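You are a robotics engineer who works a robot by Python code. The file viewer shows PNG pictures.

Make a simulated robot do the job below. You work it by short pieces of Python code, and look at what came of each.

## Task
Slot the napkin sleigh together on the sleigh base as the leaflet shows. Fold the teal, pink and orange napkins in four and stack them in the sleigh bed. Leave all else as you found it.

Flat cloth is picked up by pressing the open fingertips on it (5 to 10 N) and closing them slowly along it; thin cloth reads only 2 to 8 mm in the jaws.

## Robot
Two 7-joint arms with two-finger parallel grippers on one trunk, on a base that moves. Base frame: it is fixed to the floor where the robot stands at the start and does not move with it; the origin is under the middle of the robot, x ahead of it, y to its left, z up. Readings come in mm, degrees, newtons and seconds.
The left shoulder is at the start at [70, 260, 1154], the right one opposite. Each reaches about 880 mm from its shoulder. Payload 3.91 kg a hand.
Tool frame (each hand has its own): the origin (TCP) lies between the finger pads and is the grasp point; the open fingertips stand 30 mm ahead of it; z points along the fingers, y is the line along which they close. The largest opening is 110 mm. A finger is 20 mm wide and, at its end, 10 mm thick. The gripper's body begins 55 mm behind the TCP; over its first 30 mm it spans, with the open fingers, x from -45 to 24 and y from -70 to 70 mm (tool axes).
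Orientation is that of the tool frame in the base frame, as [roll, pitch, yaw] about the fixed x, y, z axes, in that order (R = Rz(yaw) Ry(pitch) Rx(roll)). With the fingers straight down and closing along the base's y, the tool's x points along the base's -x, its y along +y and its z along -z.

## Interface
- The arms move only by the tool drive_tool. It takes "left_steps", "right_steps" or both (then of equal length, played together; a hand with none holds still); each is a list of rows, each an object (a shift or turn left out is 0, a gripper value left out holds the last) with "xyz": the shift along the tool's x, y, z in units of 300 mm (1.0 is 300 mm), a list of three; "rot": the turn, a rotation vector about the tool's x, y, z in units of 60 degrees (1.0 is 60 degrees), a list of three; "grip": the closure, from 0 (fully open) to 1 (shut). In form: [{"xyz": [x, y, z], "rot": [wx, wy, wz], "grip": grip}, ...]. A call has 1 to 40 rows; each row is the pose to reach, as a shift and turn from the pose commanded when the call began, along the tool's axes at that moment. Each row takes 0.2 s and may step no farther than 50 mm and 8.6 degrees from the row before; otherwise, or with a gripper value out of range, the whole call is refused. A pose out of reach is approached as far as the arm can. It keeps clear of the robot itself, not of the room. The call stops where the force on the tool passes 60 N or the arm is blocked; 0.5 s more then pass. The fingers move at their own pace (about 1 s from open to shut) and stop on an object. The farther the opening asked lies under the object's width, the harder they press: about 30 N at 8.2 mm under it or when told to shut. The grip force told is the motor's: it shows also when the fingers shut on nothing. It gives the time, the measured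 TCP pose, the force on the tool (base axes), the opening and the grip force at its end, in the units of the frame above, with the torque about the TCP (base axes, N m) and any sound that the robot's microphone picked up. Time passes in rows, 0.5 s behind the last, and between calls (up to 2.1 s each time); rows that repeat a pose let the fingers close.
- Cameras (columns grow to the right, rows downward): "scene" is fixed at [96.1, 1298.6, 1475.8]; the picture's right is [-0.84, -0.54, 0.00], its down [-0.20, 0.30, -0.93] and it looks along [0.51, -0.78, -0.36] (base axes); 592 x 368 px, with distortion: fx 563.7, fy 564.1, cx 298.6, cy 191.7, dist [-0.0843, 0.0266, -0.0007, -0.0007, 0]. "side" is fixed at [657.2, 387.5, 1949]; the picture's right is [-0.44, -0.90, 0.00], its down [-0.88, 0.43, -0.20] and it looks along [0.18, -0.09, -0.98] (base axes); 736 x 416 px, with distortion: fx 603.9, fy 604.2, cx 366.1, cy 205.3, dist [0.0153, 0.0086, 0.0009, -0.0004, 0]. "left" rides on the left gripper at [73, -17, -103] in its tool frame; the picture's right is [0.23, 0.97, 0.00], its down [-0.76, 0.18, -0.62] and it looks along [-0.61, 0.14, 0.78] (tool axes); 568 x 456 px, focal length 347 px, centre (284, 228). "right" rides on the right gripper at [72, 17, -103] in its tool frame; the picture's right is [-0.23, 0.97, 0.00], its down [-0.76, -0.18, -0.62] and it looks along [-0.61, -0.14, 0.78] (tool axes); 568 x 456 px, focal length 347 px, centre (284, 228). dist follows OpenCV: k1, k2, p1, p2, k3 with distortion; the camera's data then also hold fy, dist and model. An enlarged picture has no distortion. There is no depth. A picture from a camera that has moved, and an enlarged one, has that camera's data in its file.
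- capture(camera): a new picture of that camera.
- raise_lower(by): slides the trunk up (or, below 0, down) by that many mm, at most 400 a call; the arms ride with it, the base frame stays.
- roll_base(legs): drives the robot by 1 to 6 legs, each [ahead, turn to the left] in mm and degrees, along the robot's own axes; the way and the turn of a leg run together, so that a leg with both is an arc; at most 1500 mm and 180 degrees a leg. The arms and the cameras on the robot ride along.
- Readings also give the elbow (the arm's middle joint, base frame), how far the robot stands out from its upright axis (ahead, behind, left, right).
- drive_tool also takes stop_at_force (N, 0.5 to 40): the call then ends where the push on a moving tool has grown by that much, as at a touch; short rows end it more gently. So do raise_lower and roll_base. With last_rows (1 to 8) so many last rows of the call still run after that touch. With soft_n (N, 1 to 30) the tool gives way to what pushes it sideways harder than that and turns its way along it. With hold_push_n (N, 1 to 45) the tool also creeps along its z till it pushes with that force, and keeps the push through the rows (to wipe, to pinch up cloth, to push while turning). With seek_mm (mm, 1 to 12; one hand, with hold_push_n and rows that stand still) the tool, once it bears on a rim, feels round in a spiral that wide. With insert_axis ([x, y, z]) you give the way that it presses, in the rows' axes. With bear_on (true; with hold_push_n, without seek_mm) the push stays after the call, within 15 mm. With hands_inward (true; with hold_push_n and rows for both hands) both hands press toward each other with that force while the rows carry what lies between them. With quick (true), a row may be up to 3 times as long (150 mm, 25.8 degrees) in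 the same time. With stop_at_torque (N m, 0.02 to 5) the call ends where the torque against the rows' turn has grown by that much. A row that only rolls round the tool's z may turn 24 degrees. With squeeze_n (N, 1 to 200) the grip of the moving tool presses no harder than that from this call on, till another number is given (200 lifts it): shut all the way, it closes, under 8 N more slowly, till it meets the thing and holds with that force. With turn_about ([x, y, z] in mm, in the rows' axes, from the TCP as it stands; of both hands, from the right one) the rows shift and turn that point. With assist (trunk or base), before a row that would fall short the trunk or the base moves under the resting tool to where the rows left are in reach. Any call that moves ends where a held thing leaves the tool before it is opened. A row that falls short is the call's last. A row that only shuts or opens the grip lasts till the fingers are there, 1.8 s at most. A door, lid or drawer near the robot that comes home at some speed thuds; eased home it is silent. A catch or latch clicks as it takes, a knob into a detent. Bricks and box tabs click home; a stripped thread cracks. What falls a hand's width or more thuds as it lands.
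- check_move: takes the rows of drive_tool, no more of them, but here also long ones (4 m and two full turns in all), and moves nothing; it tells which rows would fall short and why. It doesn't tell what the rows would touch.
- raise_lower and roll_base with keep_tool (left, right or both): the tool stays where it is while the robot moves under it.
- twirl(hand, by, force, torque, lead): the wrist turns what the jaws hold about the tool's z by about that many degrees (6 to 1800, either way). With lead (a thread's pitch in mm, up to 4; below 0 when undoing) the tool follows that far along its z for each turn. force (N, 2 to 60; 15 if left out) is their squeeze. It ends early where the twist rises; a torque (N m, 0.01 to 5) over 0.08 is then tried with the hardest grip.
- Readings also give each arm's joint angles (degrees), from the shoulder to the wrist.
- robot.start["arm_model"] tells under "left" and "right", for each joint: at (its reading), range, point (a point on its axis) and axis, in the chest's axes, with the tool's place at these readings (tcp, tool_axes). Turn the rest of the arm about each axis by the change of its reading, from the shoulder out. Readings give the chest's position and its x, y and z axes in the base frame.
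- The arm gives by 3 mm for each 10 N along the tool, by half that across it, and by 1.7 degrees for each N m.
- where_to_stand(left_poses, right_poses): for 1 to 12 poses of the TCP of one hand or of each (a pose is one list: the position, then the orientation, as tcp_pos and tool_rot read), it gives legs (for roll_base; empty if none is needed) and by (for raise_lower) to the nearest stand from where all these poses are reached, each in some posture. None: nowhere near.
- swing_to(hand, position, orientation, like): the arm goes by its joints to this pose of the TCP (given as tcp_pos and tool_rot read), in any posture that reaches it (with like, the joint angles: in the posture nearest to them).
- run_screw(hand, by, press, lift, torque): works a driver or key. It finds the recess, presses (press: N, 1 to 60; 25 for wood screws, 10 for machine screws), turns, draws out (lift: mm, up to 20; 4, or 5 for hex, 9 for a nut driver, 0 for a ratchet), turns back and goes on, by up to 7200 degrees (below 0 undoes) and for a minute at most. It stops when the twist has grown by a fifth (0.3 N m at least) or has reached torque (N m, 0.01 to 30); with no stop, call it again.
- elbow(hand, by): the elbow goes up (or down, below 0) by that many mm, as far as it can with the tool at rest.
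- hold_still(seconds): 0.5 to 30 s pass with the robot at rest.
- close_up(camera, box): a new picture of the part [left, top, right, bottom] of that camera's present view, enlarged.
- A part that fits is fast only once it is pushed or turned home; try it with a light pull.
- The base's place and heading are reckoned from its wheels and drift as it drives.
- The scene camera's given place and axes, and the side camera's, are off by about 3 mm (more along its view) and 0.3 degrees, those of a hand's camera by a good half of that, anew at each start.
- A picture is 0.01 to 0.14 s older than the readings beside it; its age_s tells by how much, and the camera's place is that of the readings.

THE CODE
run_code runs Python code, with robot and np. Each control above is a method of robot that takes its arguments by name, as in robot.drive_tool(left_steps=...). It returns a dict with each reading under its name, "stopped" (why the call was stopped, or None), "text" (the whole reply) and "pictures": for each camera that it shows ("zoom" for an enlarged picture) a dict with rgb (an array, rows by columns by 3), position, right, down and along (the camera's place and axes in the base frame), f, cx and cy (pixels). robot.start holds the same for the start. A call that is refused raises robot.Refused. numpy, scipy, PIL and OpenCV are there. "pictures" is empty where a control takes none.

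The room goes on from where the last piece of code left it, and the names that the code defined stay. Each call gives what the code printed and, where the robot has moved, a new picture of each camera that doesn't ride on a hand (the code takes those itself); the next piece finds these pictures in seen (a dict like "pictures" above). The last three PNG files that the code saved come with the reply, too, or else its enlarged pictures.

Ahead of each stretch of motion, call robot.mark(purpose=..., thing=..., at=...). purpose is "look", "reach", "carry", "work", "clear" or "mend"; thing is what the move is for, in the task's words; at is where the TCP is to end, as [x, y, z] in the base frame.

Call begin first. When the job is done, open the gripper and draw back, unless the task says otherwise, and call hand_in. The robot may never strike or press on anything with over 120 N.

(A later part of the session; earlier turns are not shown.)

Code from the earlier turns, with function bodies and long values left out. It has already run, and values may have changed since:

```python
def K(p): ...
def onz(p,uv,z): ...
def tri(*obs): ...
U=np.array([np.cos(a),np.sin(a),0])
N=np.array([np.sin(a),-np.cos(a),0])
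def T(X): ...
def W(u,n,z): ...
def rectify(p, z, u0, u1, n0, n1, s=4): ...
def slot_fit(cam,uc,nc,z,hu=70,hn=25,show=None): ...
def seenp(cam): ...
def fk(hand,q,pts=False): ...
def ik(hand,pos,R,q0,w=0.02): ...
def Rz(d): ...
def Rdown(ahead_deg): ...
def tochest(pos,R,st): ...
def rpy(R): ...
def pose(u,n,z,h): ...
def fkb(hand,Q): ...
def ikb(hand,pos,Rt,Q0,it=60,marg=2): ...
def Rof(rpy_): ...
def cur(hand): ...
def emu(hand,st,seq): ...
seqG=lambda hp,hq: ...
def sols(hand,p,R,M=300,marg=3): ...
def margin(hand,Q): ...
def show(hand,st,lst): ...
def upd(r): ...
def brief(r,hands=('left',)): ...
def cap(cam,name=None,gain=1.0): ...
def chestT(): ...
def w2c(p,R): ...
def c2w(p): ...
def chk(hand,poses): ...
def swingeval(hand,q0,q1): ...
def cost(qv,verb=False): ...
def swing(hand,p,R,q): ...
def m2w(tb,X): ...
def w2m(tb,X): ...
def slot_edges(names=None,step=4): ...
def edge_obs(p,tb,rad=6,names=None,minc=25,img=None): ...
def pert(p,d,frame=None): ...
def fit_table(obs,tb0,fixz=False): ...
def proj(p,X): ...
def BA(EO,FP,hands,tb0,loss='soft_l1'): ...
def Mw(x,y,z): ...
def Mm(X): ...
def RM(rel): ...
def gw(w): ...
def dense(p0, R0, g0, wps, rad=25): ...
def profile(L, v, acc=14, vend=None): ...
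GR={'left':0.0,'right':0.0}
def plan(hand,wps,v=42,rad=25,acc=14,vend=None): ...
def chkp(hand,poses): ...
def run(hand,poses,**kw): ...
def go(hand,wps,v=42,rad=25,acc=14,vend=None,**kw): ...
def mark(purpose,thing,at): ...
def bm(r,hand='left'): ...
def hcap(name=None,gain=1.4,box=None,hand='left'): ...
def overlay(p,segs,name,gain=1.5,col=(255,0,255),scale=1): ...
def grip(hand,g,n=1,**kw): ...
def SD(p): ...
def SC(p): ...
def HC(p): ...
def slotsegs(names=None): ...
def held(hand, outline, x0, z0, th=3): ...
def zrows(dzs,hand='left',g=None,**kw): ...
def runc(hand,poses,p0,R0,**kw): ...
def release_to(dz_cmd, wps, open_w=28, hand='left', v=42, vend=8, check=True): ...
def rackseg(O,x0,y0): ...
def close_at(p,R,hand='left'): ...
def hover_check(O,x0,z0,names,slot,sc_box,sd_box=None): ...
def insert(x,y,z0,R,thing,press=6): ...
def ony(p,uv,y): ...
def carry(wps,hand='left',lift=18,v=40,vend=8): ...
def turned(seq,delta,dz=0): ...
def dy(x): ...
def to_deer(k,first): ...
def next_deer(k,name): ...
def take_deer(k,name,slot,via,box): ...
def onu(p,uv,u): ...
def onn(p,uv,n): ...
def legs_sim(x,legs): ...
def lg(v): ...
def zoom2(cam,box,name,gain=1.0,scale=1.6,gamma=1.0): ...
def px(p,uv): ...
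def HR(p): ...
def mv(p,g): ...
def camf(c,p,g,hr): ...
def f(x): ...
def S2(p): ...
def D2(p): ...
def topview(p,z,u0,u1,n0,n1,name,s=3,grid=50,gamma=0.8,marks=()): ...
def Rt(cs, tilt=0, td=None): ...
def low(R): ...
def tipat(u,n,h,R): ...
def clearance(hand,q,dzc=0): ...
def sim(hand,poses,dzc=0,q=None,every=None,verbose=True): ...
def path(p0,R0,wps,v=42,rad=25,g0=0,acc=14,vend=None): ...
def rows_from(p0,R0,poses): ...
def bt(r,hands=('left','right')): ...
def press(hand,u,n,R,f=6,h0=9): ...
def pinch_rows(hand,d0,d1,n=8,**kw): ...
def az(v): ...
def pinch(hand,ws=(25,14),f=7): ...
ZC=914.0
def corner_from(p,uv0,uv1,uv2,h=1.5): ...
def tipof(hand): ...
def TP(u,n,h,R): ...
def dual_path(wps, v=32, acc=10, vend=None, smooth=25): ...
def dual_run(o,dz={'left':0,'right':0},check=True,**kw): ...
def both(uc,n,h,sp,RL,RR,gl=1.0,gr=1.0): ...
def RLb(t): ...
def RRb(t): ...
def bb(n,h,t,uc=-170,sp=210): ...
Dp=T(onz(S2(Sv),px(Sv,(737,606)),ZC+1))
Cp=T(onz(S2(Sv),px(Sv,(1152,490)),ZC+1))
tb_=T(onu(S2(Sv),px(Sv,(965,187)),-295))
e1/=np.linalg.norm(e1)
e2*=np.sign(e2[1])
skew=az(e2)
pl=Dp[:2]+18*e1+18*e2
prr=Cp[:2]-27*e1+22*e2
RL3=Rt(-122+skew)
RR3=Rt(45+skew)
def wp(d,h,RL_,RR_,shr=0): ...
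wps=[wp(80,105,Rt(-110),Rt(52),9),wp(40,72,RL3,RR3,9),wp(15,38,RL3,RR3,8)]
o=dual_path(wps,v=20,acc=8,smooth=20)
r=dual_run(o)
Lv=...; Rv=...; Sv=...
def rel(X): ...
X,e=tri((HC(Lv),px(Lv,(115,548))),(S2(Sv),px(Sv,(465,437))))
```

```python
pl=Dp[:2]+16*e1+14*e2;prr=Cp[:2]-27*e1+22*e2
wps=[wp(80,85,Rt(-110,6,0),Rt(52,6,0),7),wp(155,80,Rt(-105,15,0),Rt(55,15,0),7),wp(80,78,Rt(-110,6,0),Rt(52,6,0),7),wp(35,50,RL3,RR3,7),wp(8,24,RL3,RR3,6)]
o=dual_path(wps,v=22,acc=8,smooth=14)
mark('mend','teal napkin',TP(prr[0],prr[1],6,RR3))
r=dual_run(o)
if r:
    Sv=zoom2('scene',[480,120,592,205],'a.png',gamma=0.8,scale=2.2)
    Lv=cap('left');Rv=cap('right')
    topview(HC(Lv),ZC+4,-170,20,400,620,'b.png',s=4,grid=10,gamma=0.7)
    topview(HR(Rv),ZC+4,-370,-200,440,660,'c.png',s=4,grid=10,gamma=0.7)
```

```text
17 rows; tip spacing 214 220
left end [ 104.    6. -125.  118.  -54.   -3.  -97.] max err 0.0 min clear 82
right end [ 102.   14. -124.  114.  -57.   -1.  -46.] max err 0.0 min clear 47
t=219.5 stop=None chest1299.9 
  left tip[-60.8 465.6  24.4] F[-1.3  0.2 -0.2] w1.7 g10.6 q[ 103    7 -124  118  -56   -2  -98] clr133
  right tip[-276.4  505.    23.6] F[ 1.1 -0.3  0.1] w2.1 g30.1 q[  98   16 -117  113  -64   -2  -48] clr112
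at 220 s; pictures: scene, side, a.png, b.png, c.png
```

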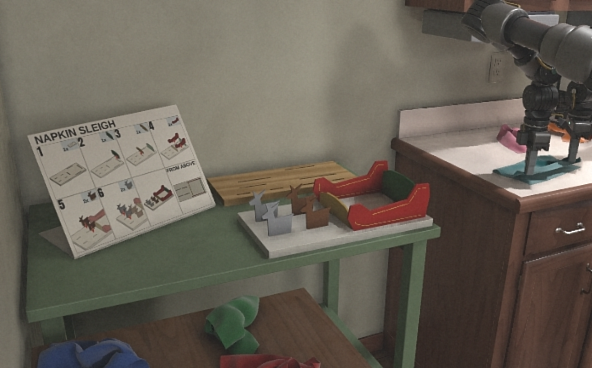

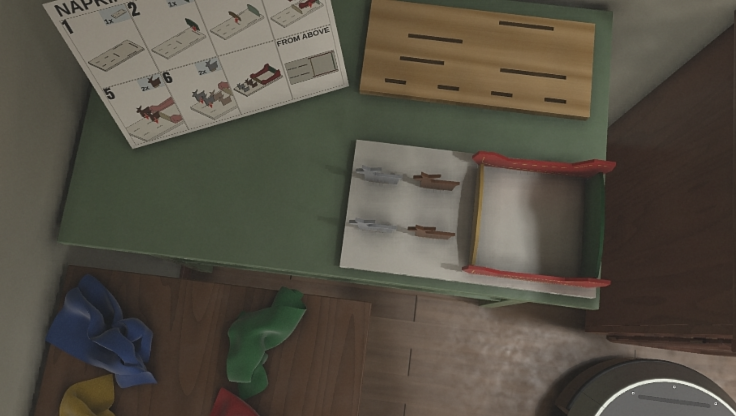

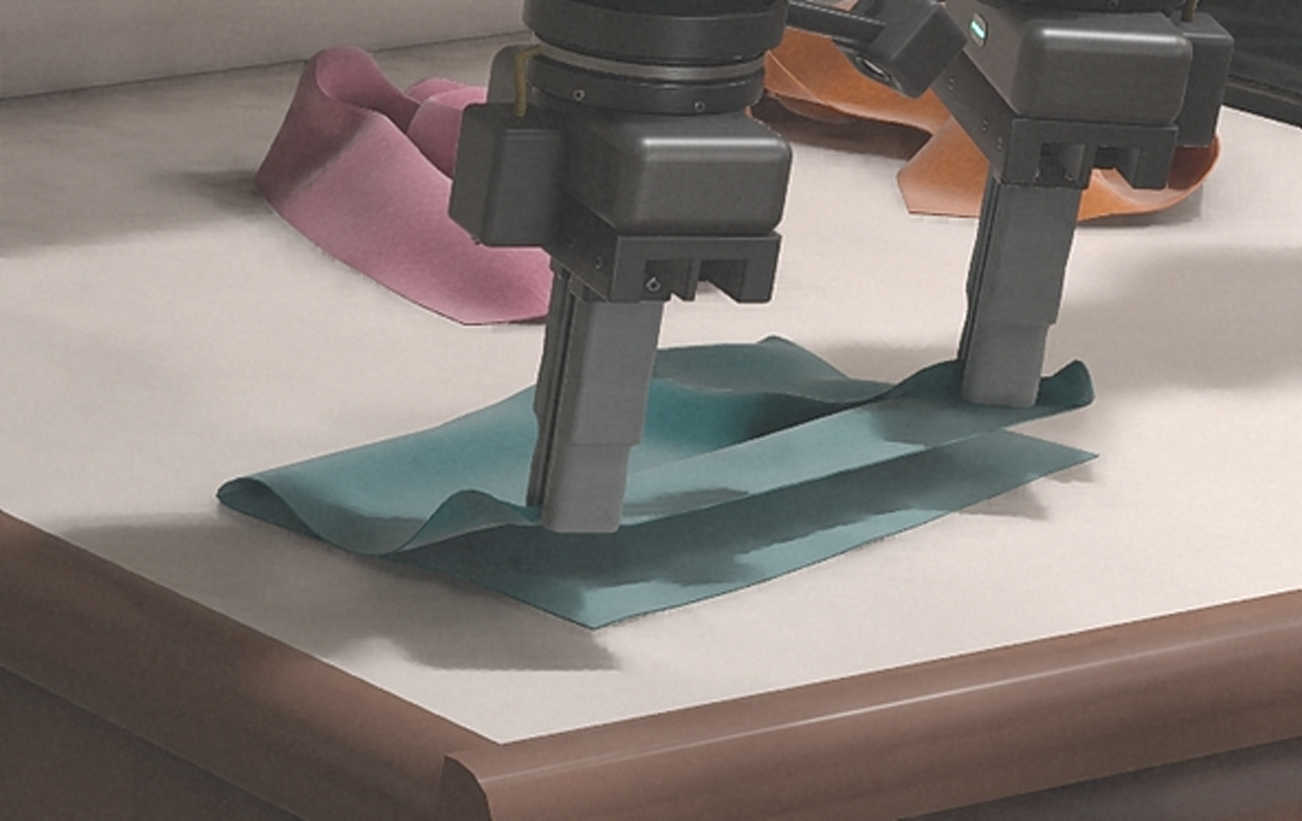

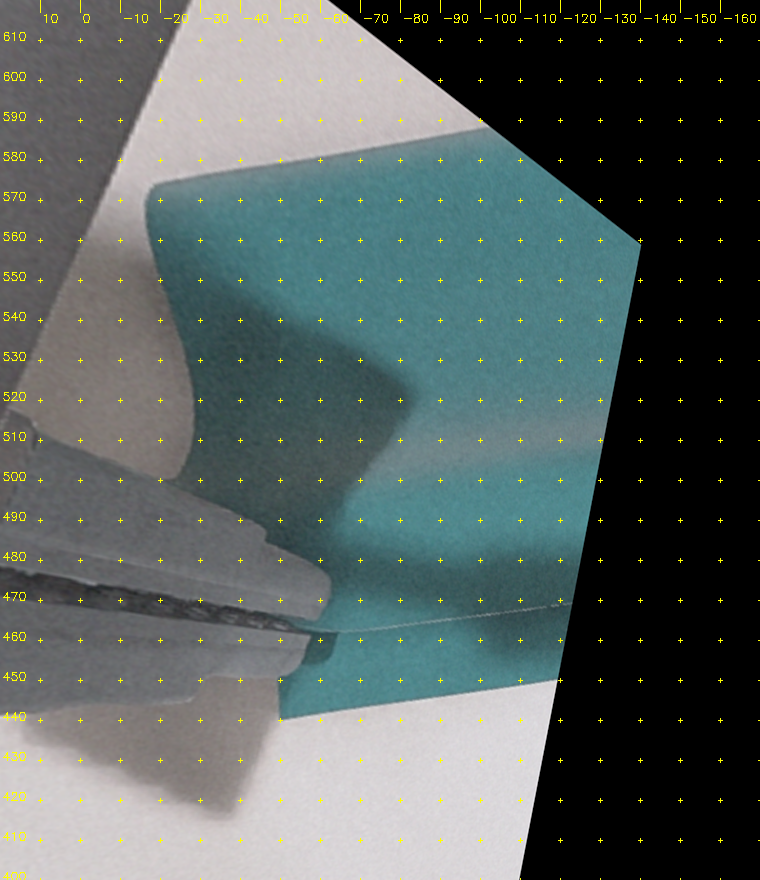

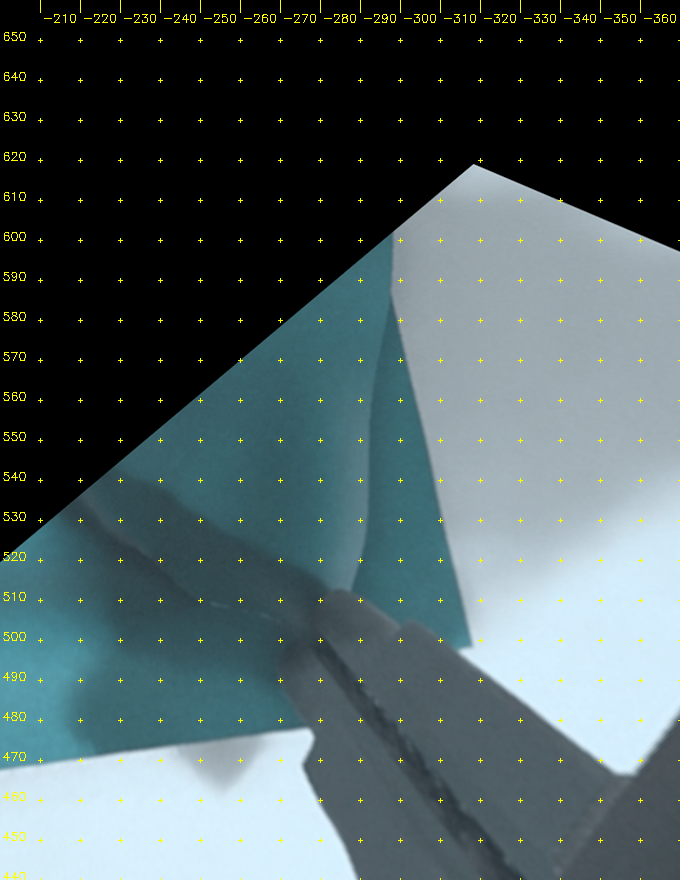

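```python
Dp=np.array([-49.5,440.5,0]);Cp=np.array([-318,498.5,0])
e1=(Cp-Dp)[:2];e1/=np.linalg.norm(e1);e2=np.array([e1[1],-e1[0]]);e2*=np.sign(e2[1]);skew=az(e2)
def reproj(p,u,n,h0,h): return onz(p,proj(p,[W(u,n,ZC+h0)])[0],ZC+h)
print('fold R',rel(onz(S2(Sv),px(Sv,(772,338)),ZC+16)),'fold L',rel(onz(S2(Sv),px(Sv,(217,495)),ZC+7)))
print('top edge R',rel(reproj(HR(Rv),-277,477,4,22)),rel(reproj(HR(Rv),-202,468,4,20)),'top edge L',rel(reproj(HC(Lv),-64,462,4,25)),rel(reproj(HC(Lv),-122,469,4,22)))
print('tips',rel(W(*tipof('left'))),rel(W(*tipof('right'))))
pl=Dp[:2]+23*e1+7*e2;prr=Dp[:2]+238*e1+21*e2
RL3=Rt(-122+skew);RR3=Rt(45+skew)
o=dual_path([wp(0,6,RL3,RR3)],v=8,acc=5)
mark('work','teal napkin',TP(prr[0],prr[1],6,RR3))
r=dual_run(o)
if r:
    Sv=zoom2('scene',[480,120,592,205],'a.png',gamma=0.8,scale=2.2)
    Lv=cap('left');Rv=cap('right')
    topview(HC(Lv),ZC+4,-170,20,400,620,'b.png',s=4,grid=10,gamma=0.7)
    topview(HR(Rv),ZC+4,-370,-200,440,660,'c.png',s=4,grid=10,gamma=0.7)
```

```text
fold R [252.6 103.5] fold L [-10.9 126.2]
top edge R [226.8  -1.3] [159.9   3.8] top edge L [27.7 14.6] [77.9 10.3]
tips [16.4 22.2] [235.4  15.1]
5 rows; tip spacing 215 219
left end [ 100.    4. -124.  118.  -55.   -6.  -91.] max err 0.0 min clear 132
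right end [  98.   15. -121.  111.  -60.   -3.  -54.] max err 0.0 min clear 108
t=221.0 stop=None chest1299.9 
  left tip[-70.  451.8   5.6] F[-0.2  0.  -0.3] w1.7 g9.9 q[ 100    5 -124  119  -56   -6  -91] clr133
  right tip[-278.1  511.3    6.1] F[-0.1 -0.3  0. ] w2.1 g30.4 q[  96   15 -119  110  -63   -3  -54] clr108
at 221 s; pictures: scene, side, a.png, b.png, c.png
```

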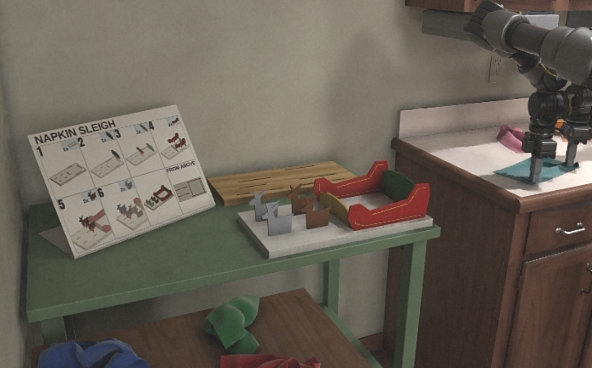

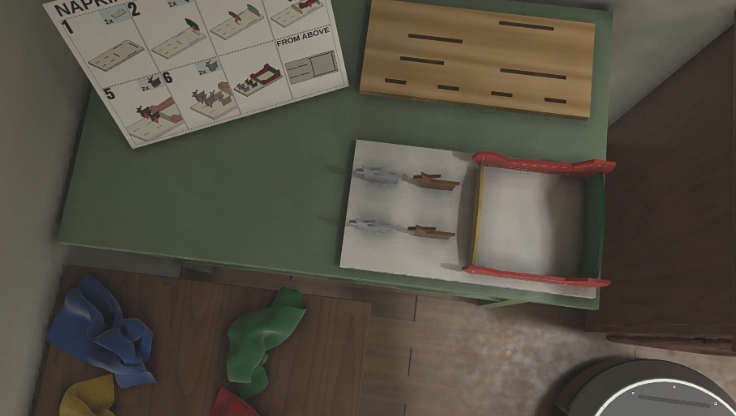

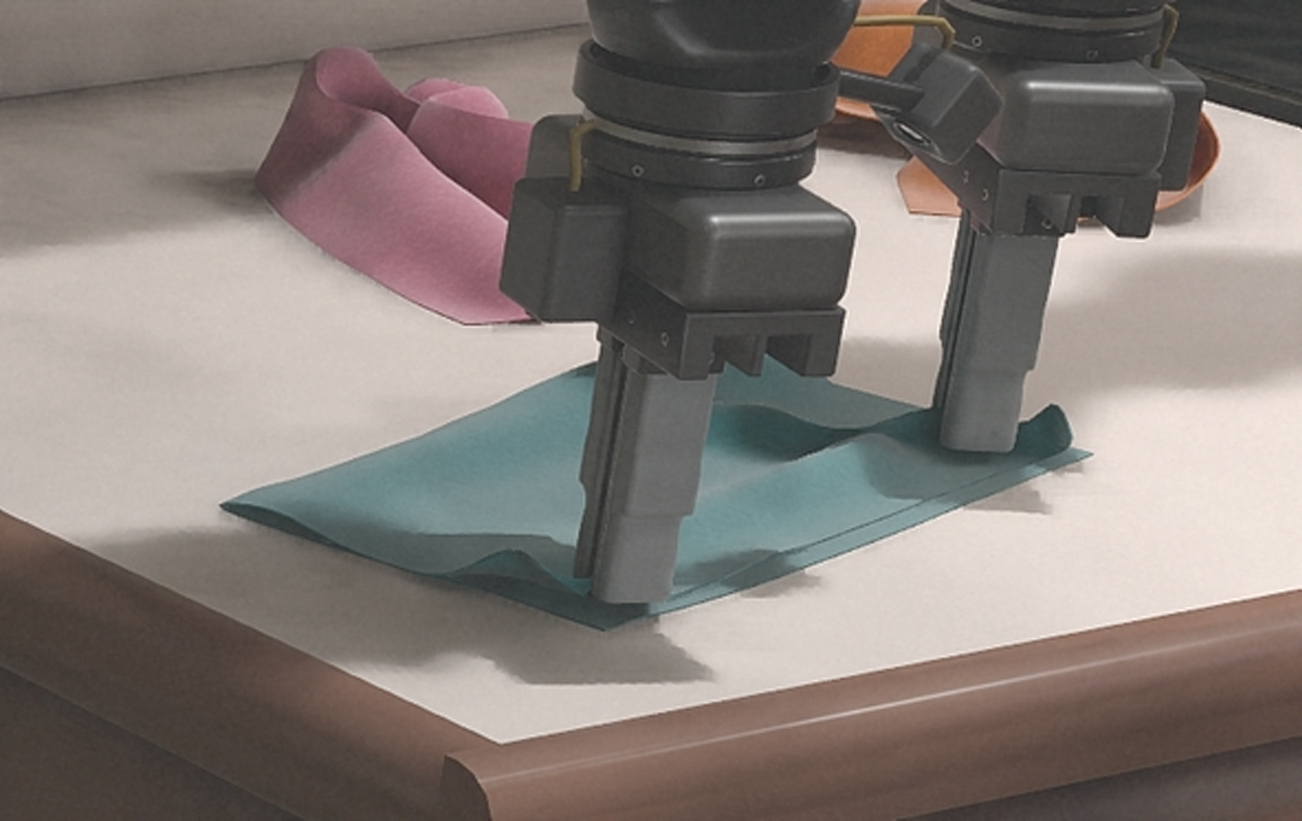

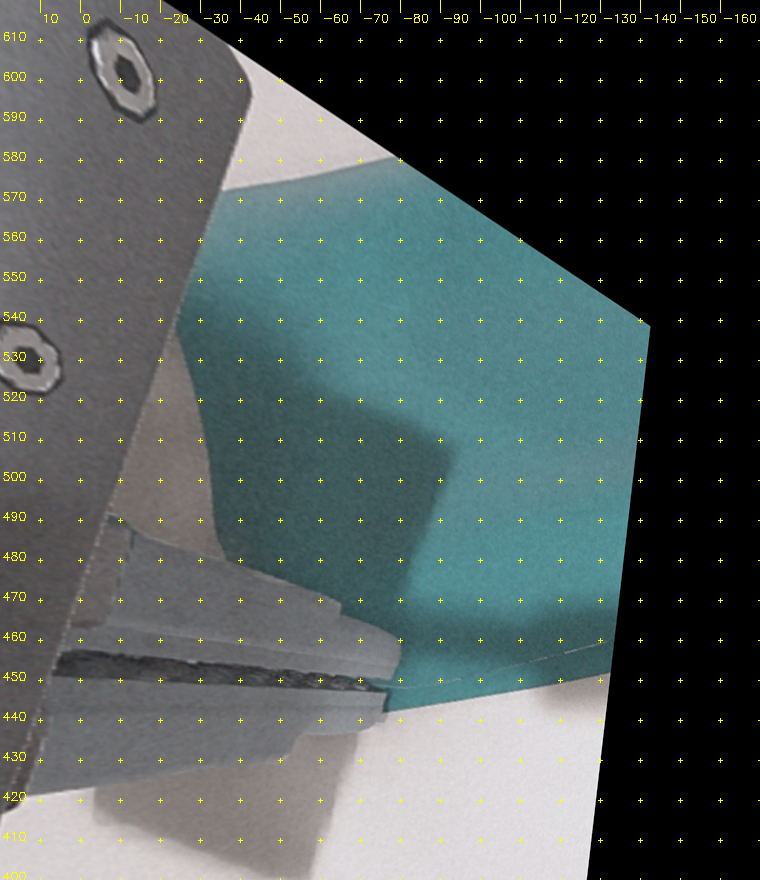

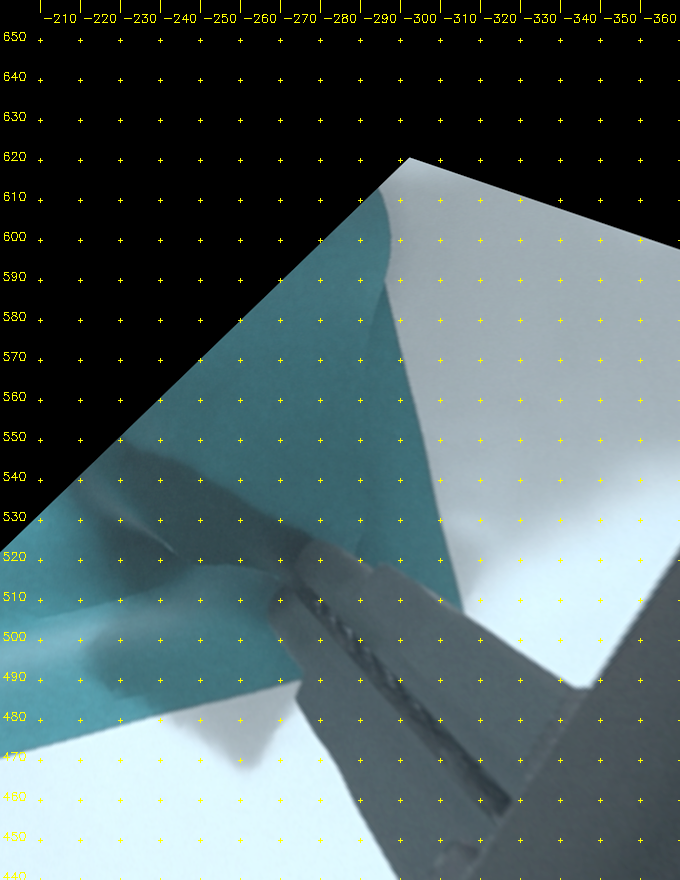

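```python
tl=tipof('left');tr=tipof('right')
cen=Dp[:2]+137*e1+66*e2;print(cen)
RLc=Rt(skew);RRo=Rt(-70)
gl,gr=gw(34),gw(46)
o0={'left':[(*cur('left'),gl)]*3,'right':[(*cur('right'),gr)]*3}
GR['left'],GR['right']=gl,gr
wps=[((tl[0],tl[1],50,RL3,gl),(tr[0],tr[1],50,RR3,gr)),((cen[0]+15,cen[1],110,RLc,gw(56)),(-400,500,260,Rt(-60),gw(60)))]
o=dual_path(wps,v=40,acc=10)
o={h:o0[h]+o[h] for h in o}
mark('reach','teal napkin',W(cen[0],cen[1],ZC+30))
r=dual_run(o)
if r:
    Sv=zoom2('scene',[480,120,592,205],'a.png',gamma=0.8,scale=2.2)
    Lv=cap('left');Rv=cap('right')
    topview(HC(Lv),ZC+4,-360,20,400,680,'b.png',s=3,grid=20,gamma=0.7)
    topview(HR(Rv),ZC+4,-450,20,400,900,'c.png',s=2,grid=50,gamma=0.9)
```

```text
[-169.48  533.94]
23 rows; tip spacing 216 290
left end [ 109.   -3. -114.   97.  -63.   16.   21.] max err 0.0 min clear 95
right end [ 135.   35. -120.  123.  -69.   29.   54.] max err 0.0 min clear 82
t=226.9 stop=None chest1299.0 
  left tip[-155.1  534.6  110.1] F[-0.3 -0.3 -0.3] w56.8 g0.0 q[ 105   -2 -108   95  -70   14   18] clr94
  right tip[-400.2  500.5  259.7] F[-0.1 -0.1  0.1] w60.8 g0.0 q[ 133   36 -117  122  -72   29   53] clr103
at 227 s; pictures: scene, side, a.png, b.png, c.png
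```

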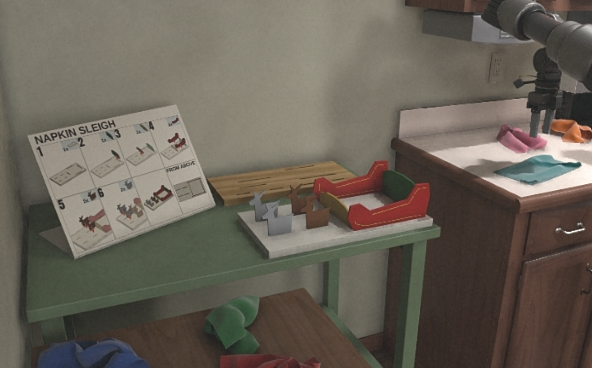

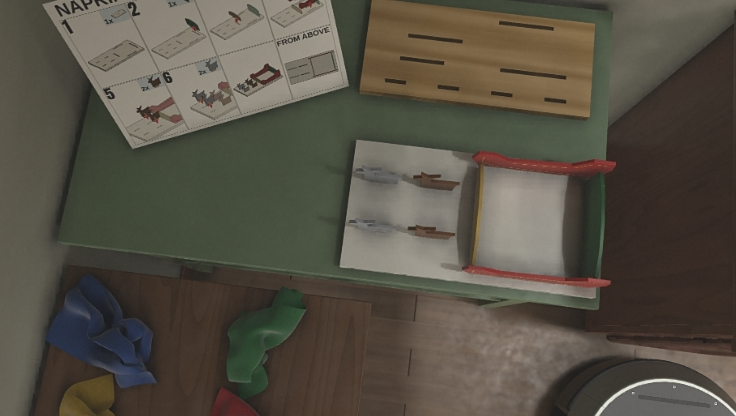

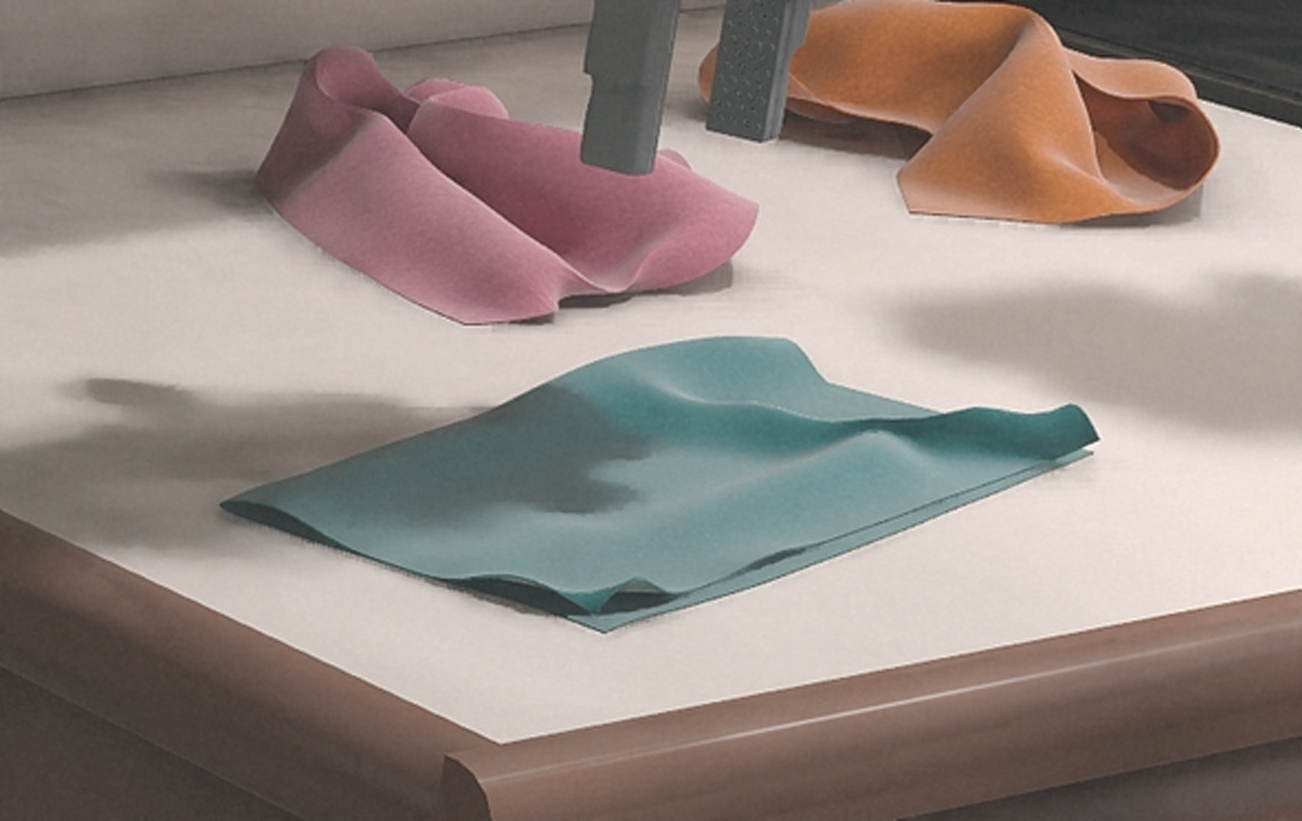

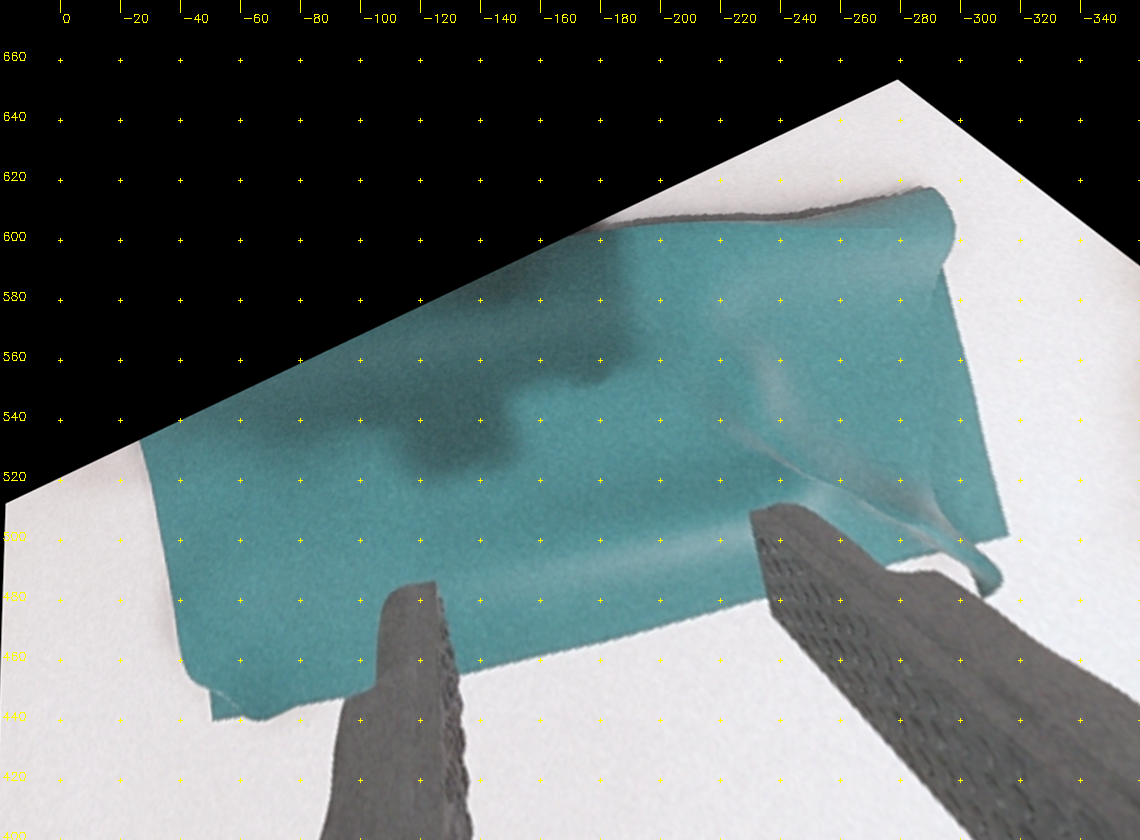

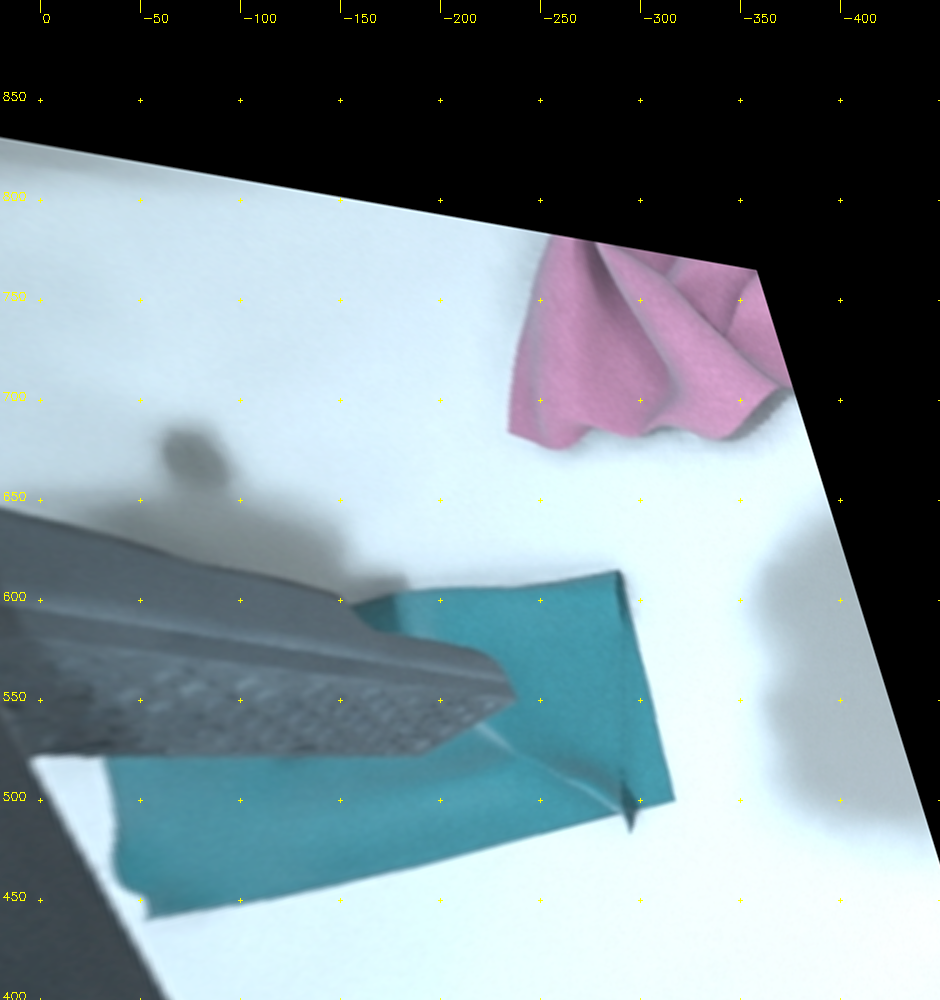

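```python
Lz=zoom2('left',[330,40,500,190],'a.png',gamma=0.9);Rz2=zoom2('right',[200,20,330,130],'b.png',gamma=1.0);Sz=zoom2('scene',[535,145,592,182],'c.png',gamma=0.7,scale=1.8)
def tv2px(p,u,n,h=4): return proj(p,[W(u,n,ZC+h)])[0]
X,e=tri((HC(Lv),tv2px(HC(Lv),-308,481)),(HR(Rv),tv2px(HR(Rv),-295.5,484)),(S2(Sv),px(Sv,(1099,440))));print('tip',T(X)-[0,0,ZC],e)
X,e=tri((HC(Lv),tv2px(HC(Lv),-314,487)),(S2(Sv),px(Sv,(1072,404))));print('crest end',T(X)-[0,0,ZC],e)
```

```text
tip [-300.32  484.94   12.22] [1.2, 1.0, 1.0]
crest end [-299.81  495.74   20.57] [0.8, 0.8]
at 227 s; pictures: a.png, b.png, c.png
```

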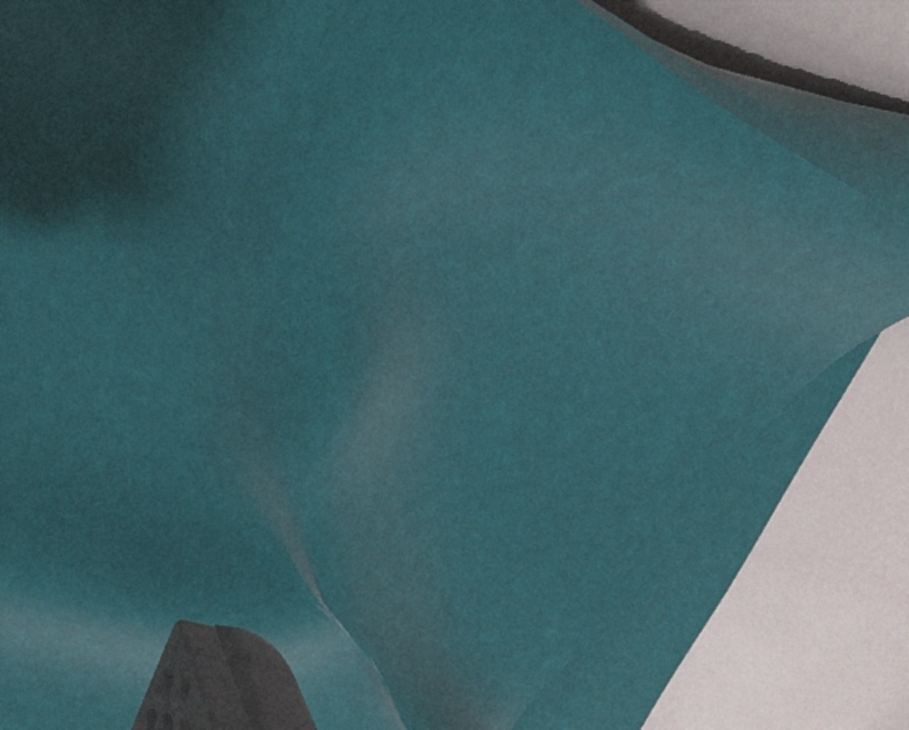

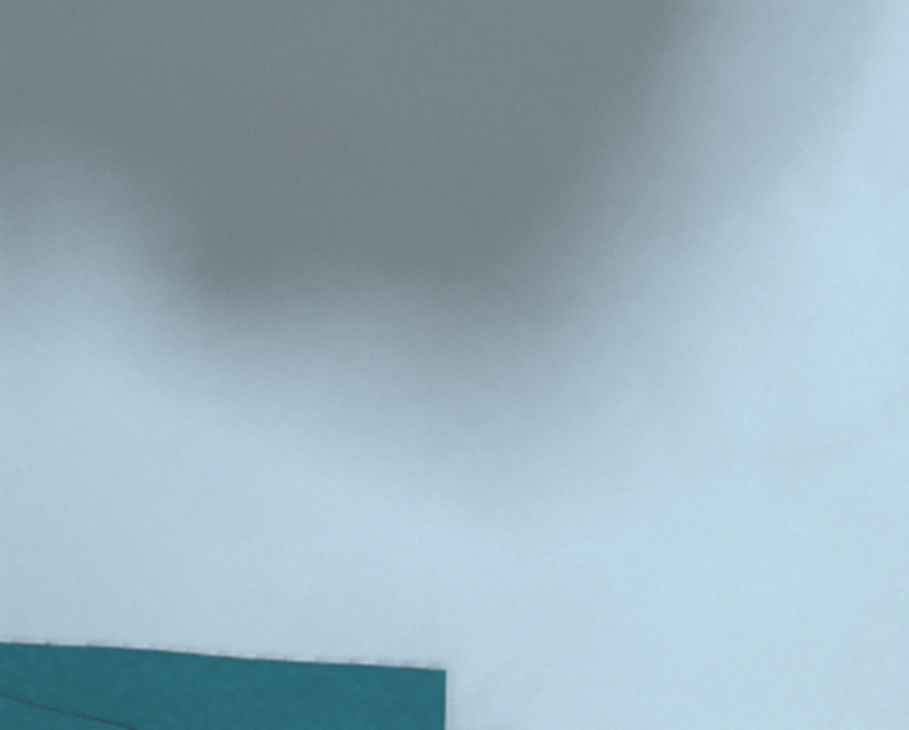

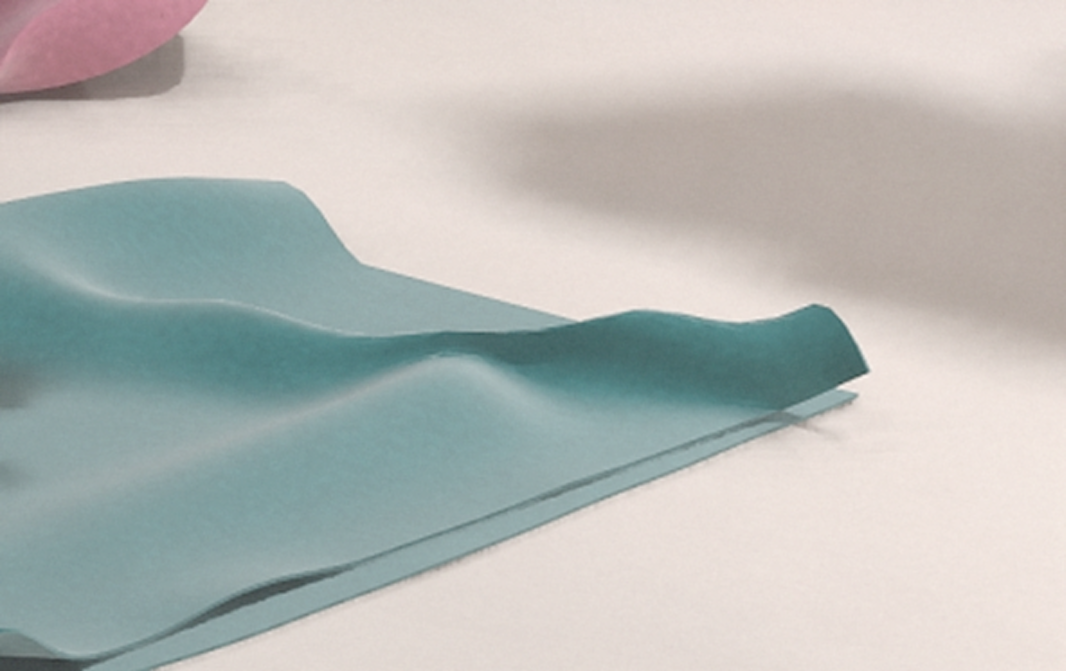

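```python
RS=Rt(-123);cs_=np.array([-277,512.])
wps=[((-90,530,110,RLc,gw(56)),(cs_[0]-20,cs_[1],90,RS,gw(18))),((-85,530,110,RLc,gw(56)),(cs_[0],cs_[1],22,RS,gw(18)))]
o=dual_path(wps,v=40,acc=10,vend=8)
mark('mend','teal napkin',TP(cs_[0],cs_[1],2,RS))
r=dual_run(o)
if r:
    Rv=zoom2('right',[100,0,480,300],'a.png',gamma=0.8)
    p,R=cur('right');fing=[T(p+R@np.array([x,y,30.]))[:2] for x in (-10,10) for y in (-9,9,-19,19)]
    topview(HR(Rv),ZC+12,-340,-210,460,590,'b.png',s=6,grid=10,gamma=0.7,marks=fing)
```

```text
14 rows; tip spacing 207 286
left end [ 112.    6. -118.  107.  -60.   14.   21.] max err 0.0 min clear 94
right end [ 102.   13. -125.  112.  -56.    0.  128.] max err 0.0 min clear 97
t=230.1 stop=None chest1300.0 
  left tip[-84.7 530.3 110.2] F[-0.2 -0.2 -0.4] w56.8 g0.0 q[ 105    8 -108  105  -71   10   18] clr99
  right tip[-277.4  512.8   22.4] F[-0.1 -0.1  0.1] w17.9 g0.0 q[ 100   15 -120  112  -61   -1  128] clr108
at 230 s; pictures: scene, side, a.png, b.png
```

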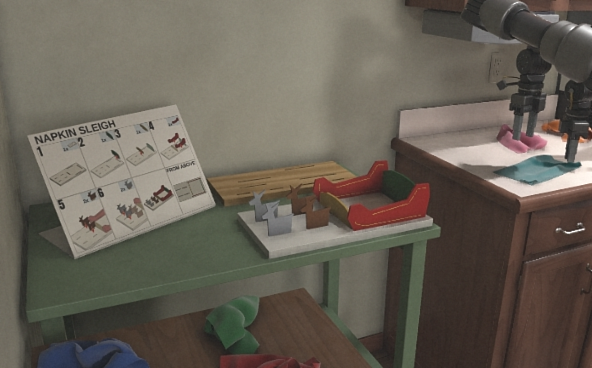

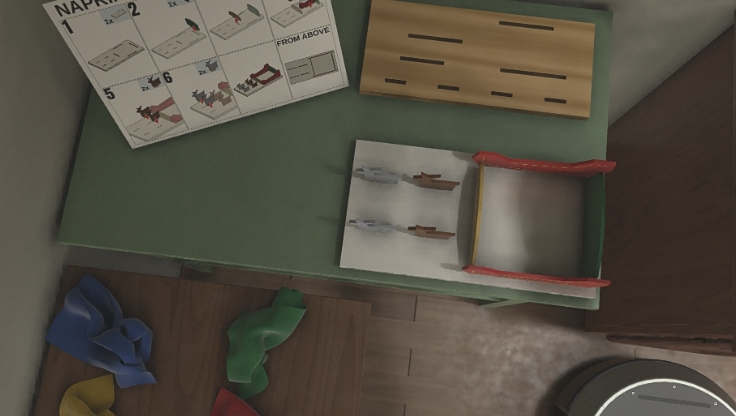

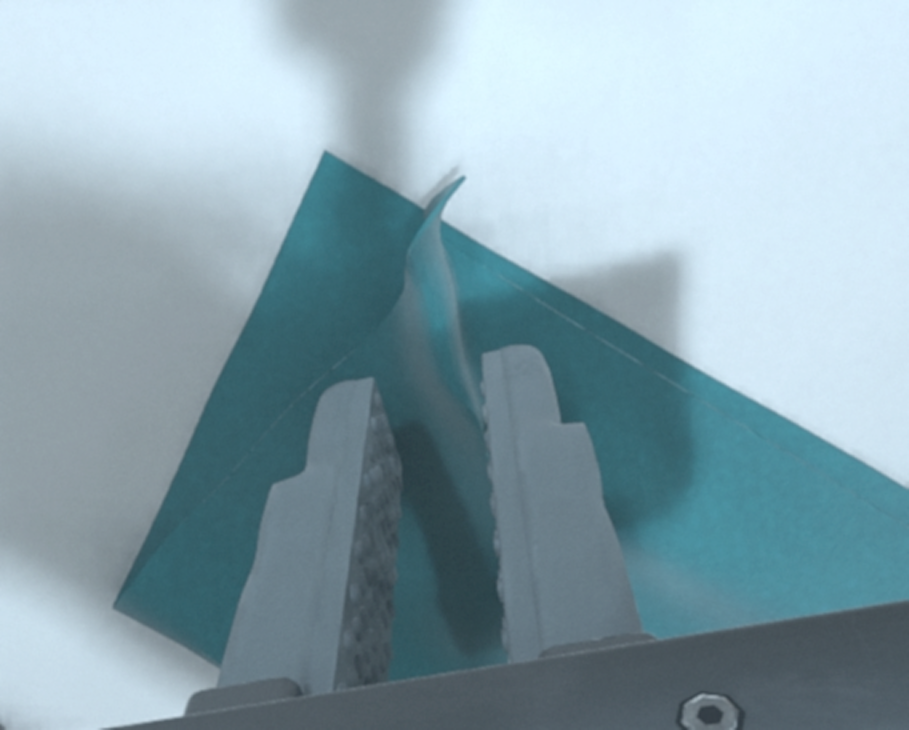

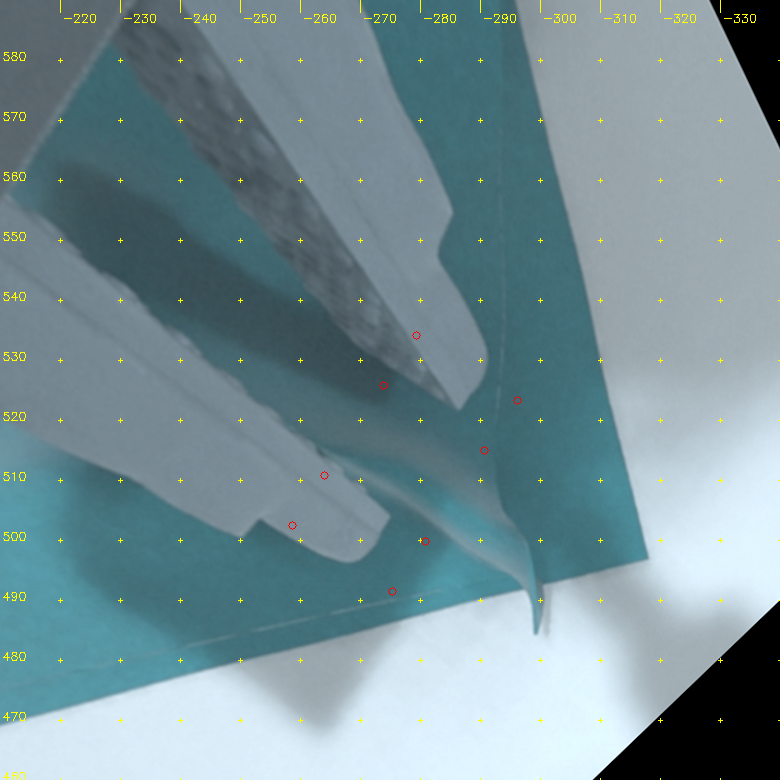

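```python
def spread(hand,w1,shift,n=4,f=3):
    # shift: (u,n) move of the hand while the fingers open under a light push
    p,R=cur(hand);g0=GR[hand];d=shift[0]*U+shift[1]*N
    ps=[(p,R,g0)]+[(p+d*k/n,R,g0+(gw(w1)-g0)*k/n) for k in range(1,n+1)]+[(p+d,R,gw(w1))]
    r=run(hand,ps,hold_push_n=f);bt(r,[hand]);return r
dv=np.array([np.sin(np.radians(-33)),np.cos(np.radians(-33))])
c2=cs_-1.5*dv
r=press('right',c2[0],c2[1],RS,f=3,h0=7)
r=spread('right',44,11*dv)
Rv=zoom2('right',[100,0,480,300],'a.png',gamma=0.8)
Sz=zoom2('scene',[520,140,592,185],'c.png',gamma=0.7,scale=1.8)
```

```text
t=232.1 stop=stopped in row 8 (right hand): the force on the tool changed by as much as was asked; the commanded pose now lies on the row's line, as far along as the tool got chest1299.8 {'stopped in row 8 (right hand)': "the force on the tool changed by as much as was asked; the commanded pose now lies on the row's line, as far along as the tool got"}
  right tip[-275.3  511.5    2.1] F[-0.2 -0.3  1.6] w17.9 g0.1 q[  97   15 -121  110  -60   -4  126] clr109
t=233.5 stop=None chest1299.9 
  right tip[-280.6  519.7    2. ] F[ 0.4 -0.9  3.5] w44.3 g0.1 q[  97   15 -121  109  -60   -3  124] clr104
at 234 s; pictures: scene, side, a.png, c.png
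```

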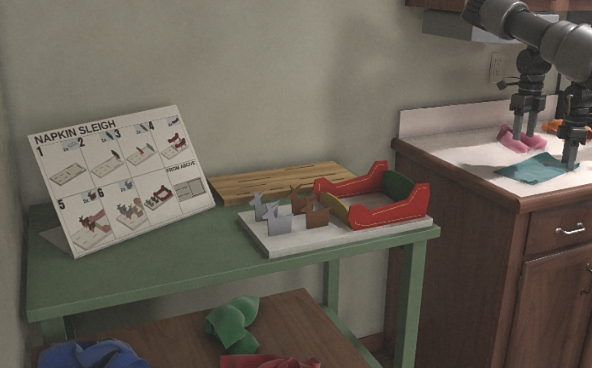

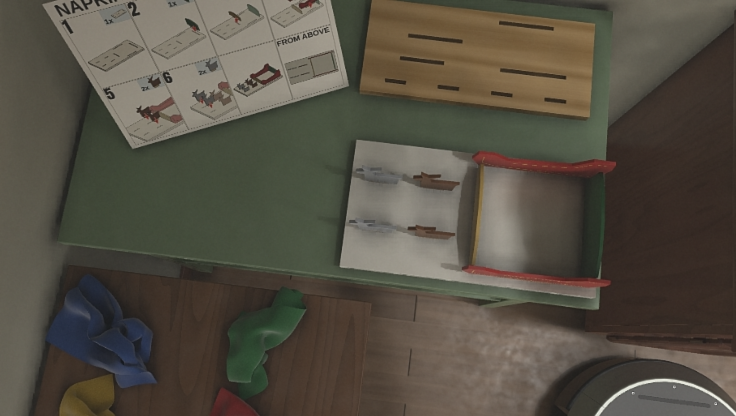

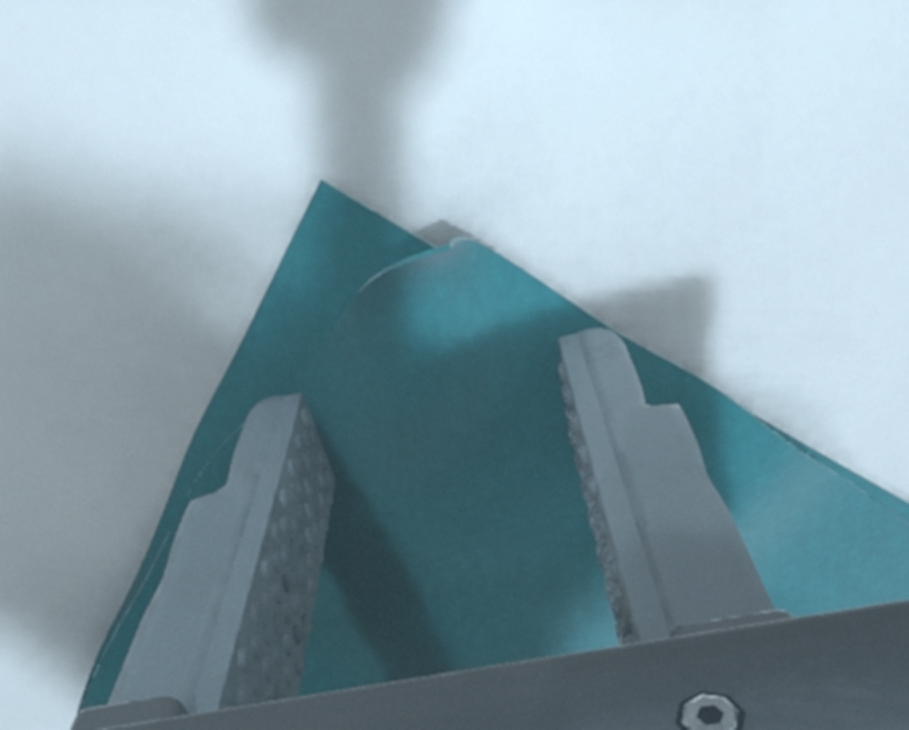

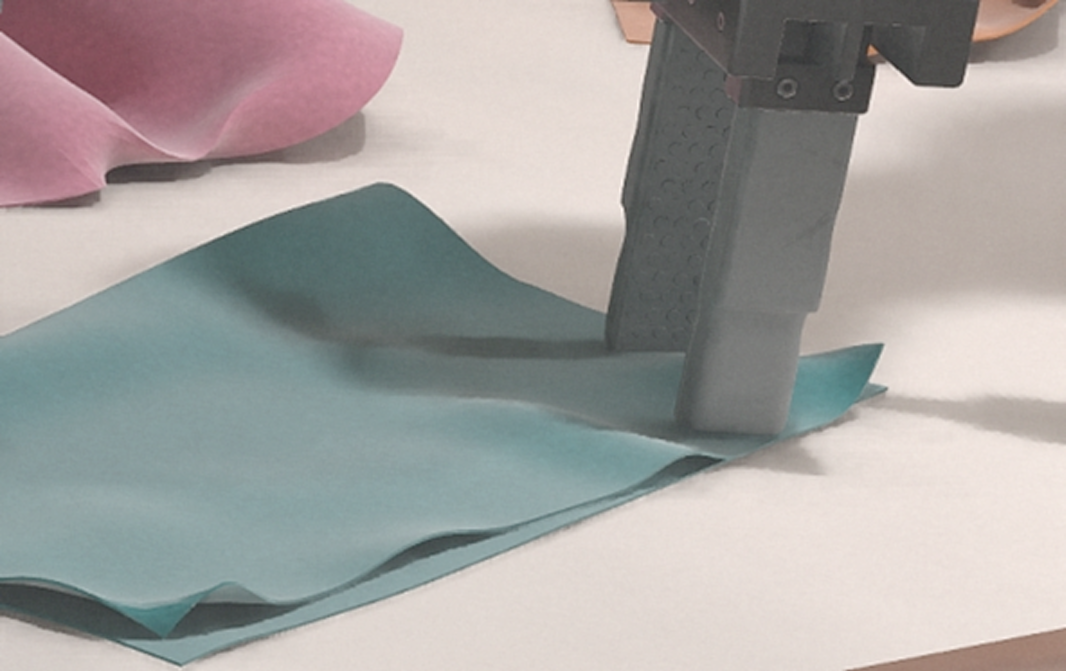

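```python
tr=tipof('right')
wps=[((-90,530,108,RLc,gw(54)),(tr[0]-3,tr[1],50,RS,gw(44))),((-168,536,60,RLc,gw(54)),(-440,560,230,Rt(-75),gw(44)))]
o=dual_path(wps,v=40,acc=10)
mark('reach','teal napkin',W(-170,536,ZC+30))
r=dual_run(o,{'right':1})
if r:
    Sv=zoom2('scene',[480,120,592,205],'a.png',gamma=0.8,scale=2.2)
    Lv=cap('left');Rv=cap('right')
    topview(HC(Lv),ZC+4,-360,20,400,680,'b.png',s=3,grid=20,gamma=0.7)
    topview(HR(Rv),ZC+4,-450,20,400,900,'c.png',s=2,grid=50,gamma=0.9)
```

```text
11 rows; tip spacing 204 322
left end [ 103.   -6. -117.   92.  -61.   12.   20.] max err 0.0 min clear 97
right end [ 131.   34. -128.  110.  -67.   27.   55.] max err 0.0 min clear 69
t=236.3 stop=None chest1299.7 
  left tip[-168.6  536.6   60. ] F[ 0.  -0.1 -0.3] w53.8 g0.1 q[ 100   -5 -112   91  -67   10   17] clr93
  right tip[-440.1  559.9  231. ] F[-0.2  0.1 -0.2] w44.5 g0.1 q[ 129   36 -124  110  -71   26   54] clr69
at 236 s; pictures: scene, side, a.png, b.png, c.png
```

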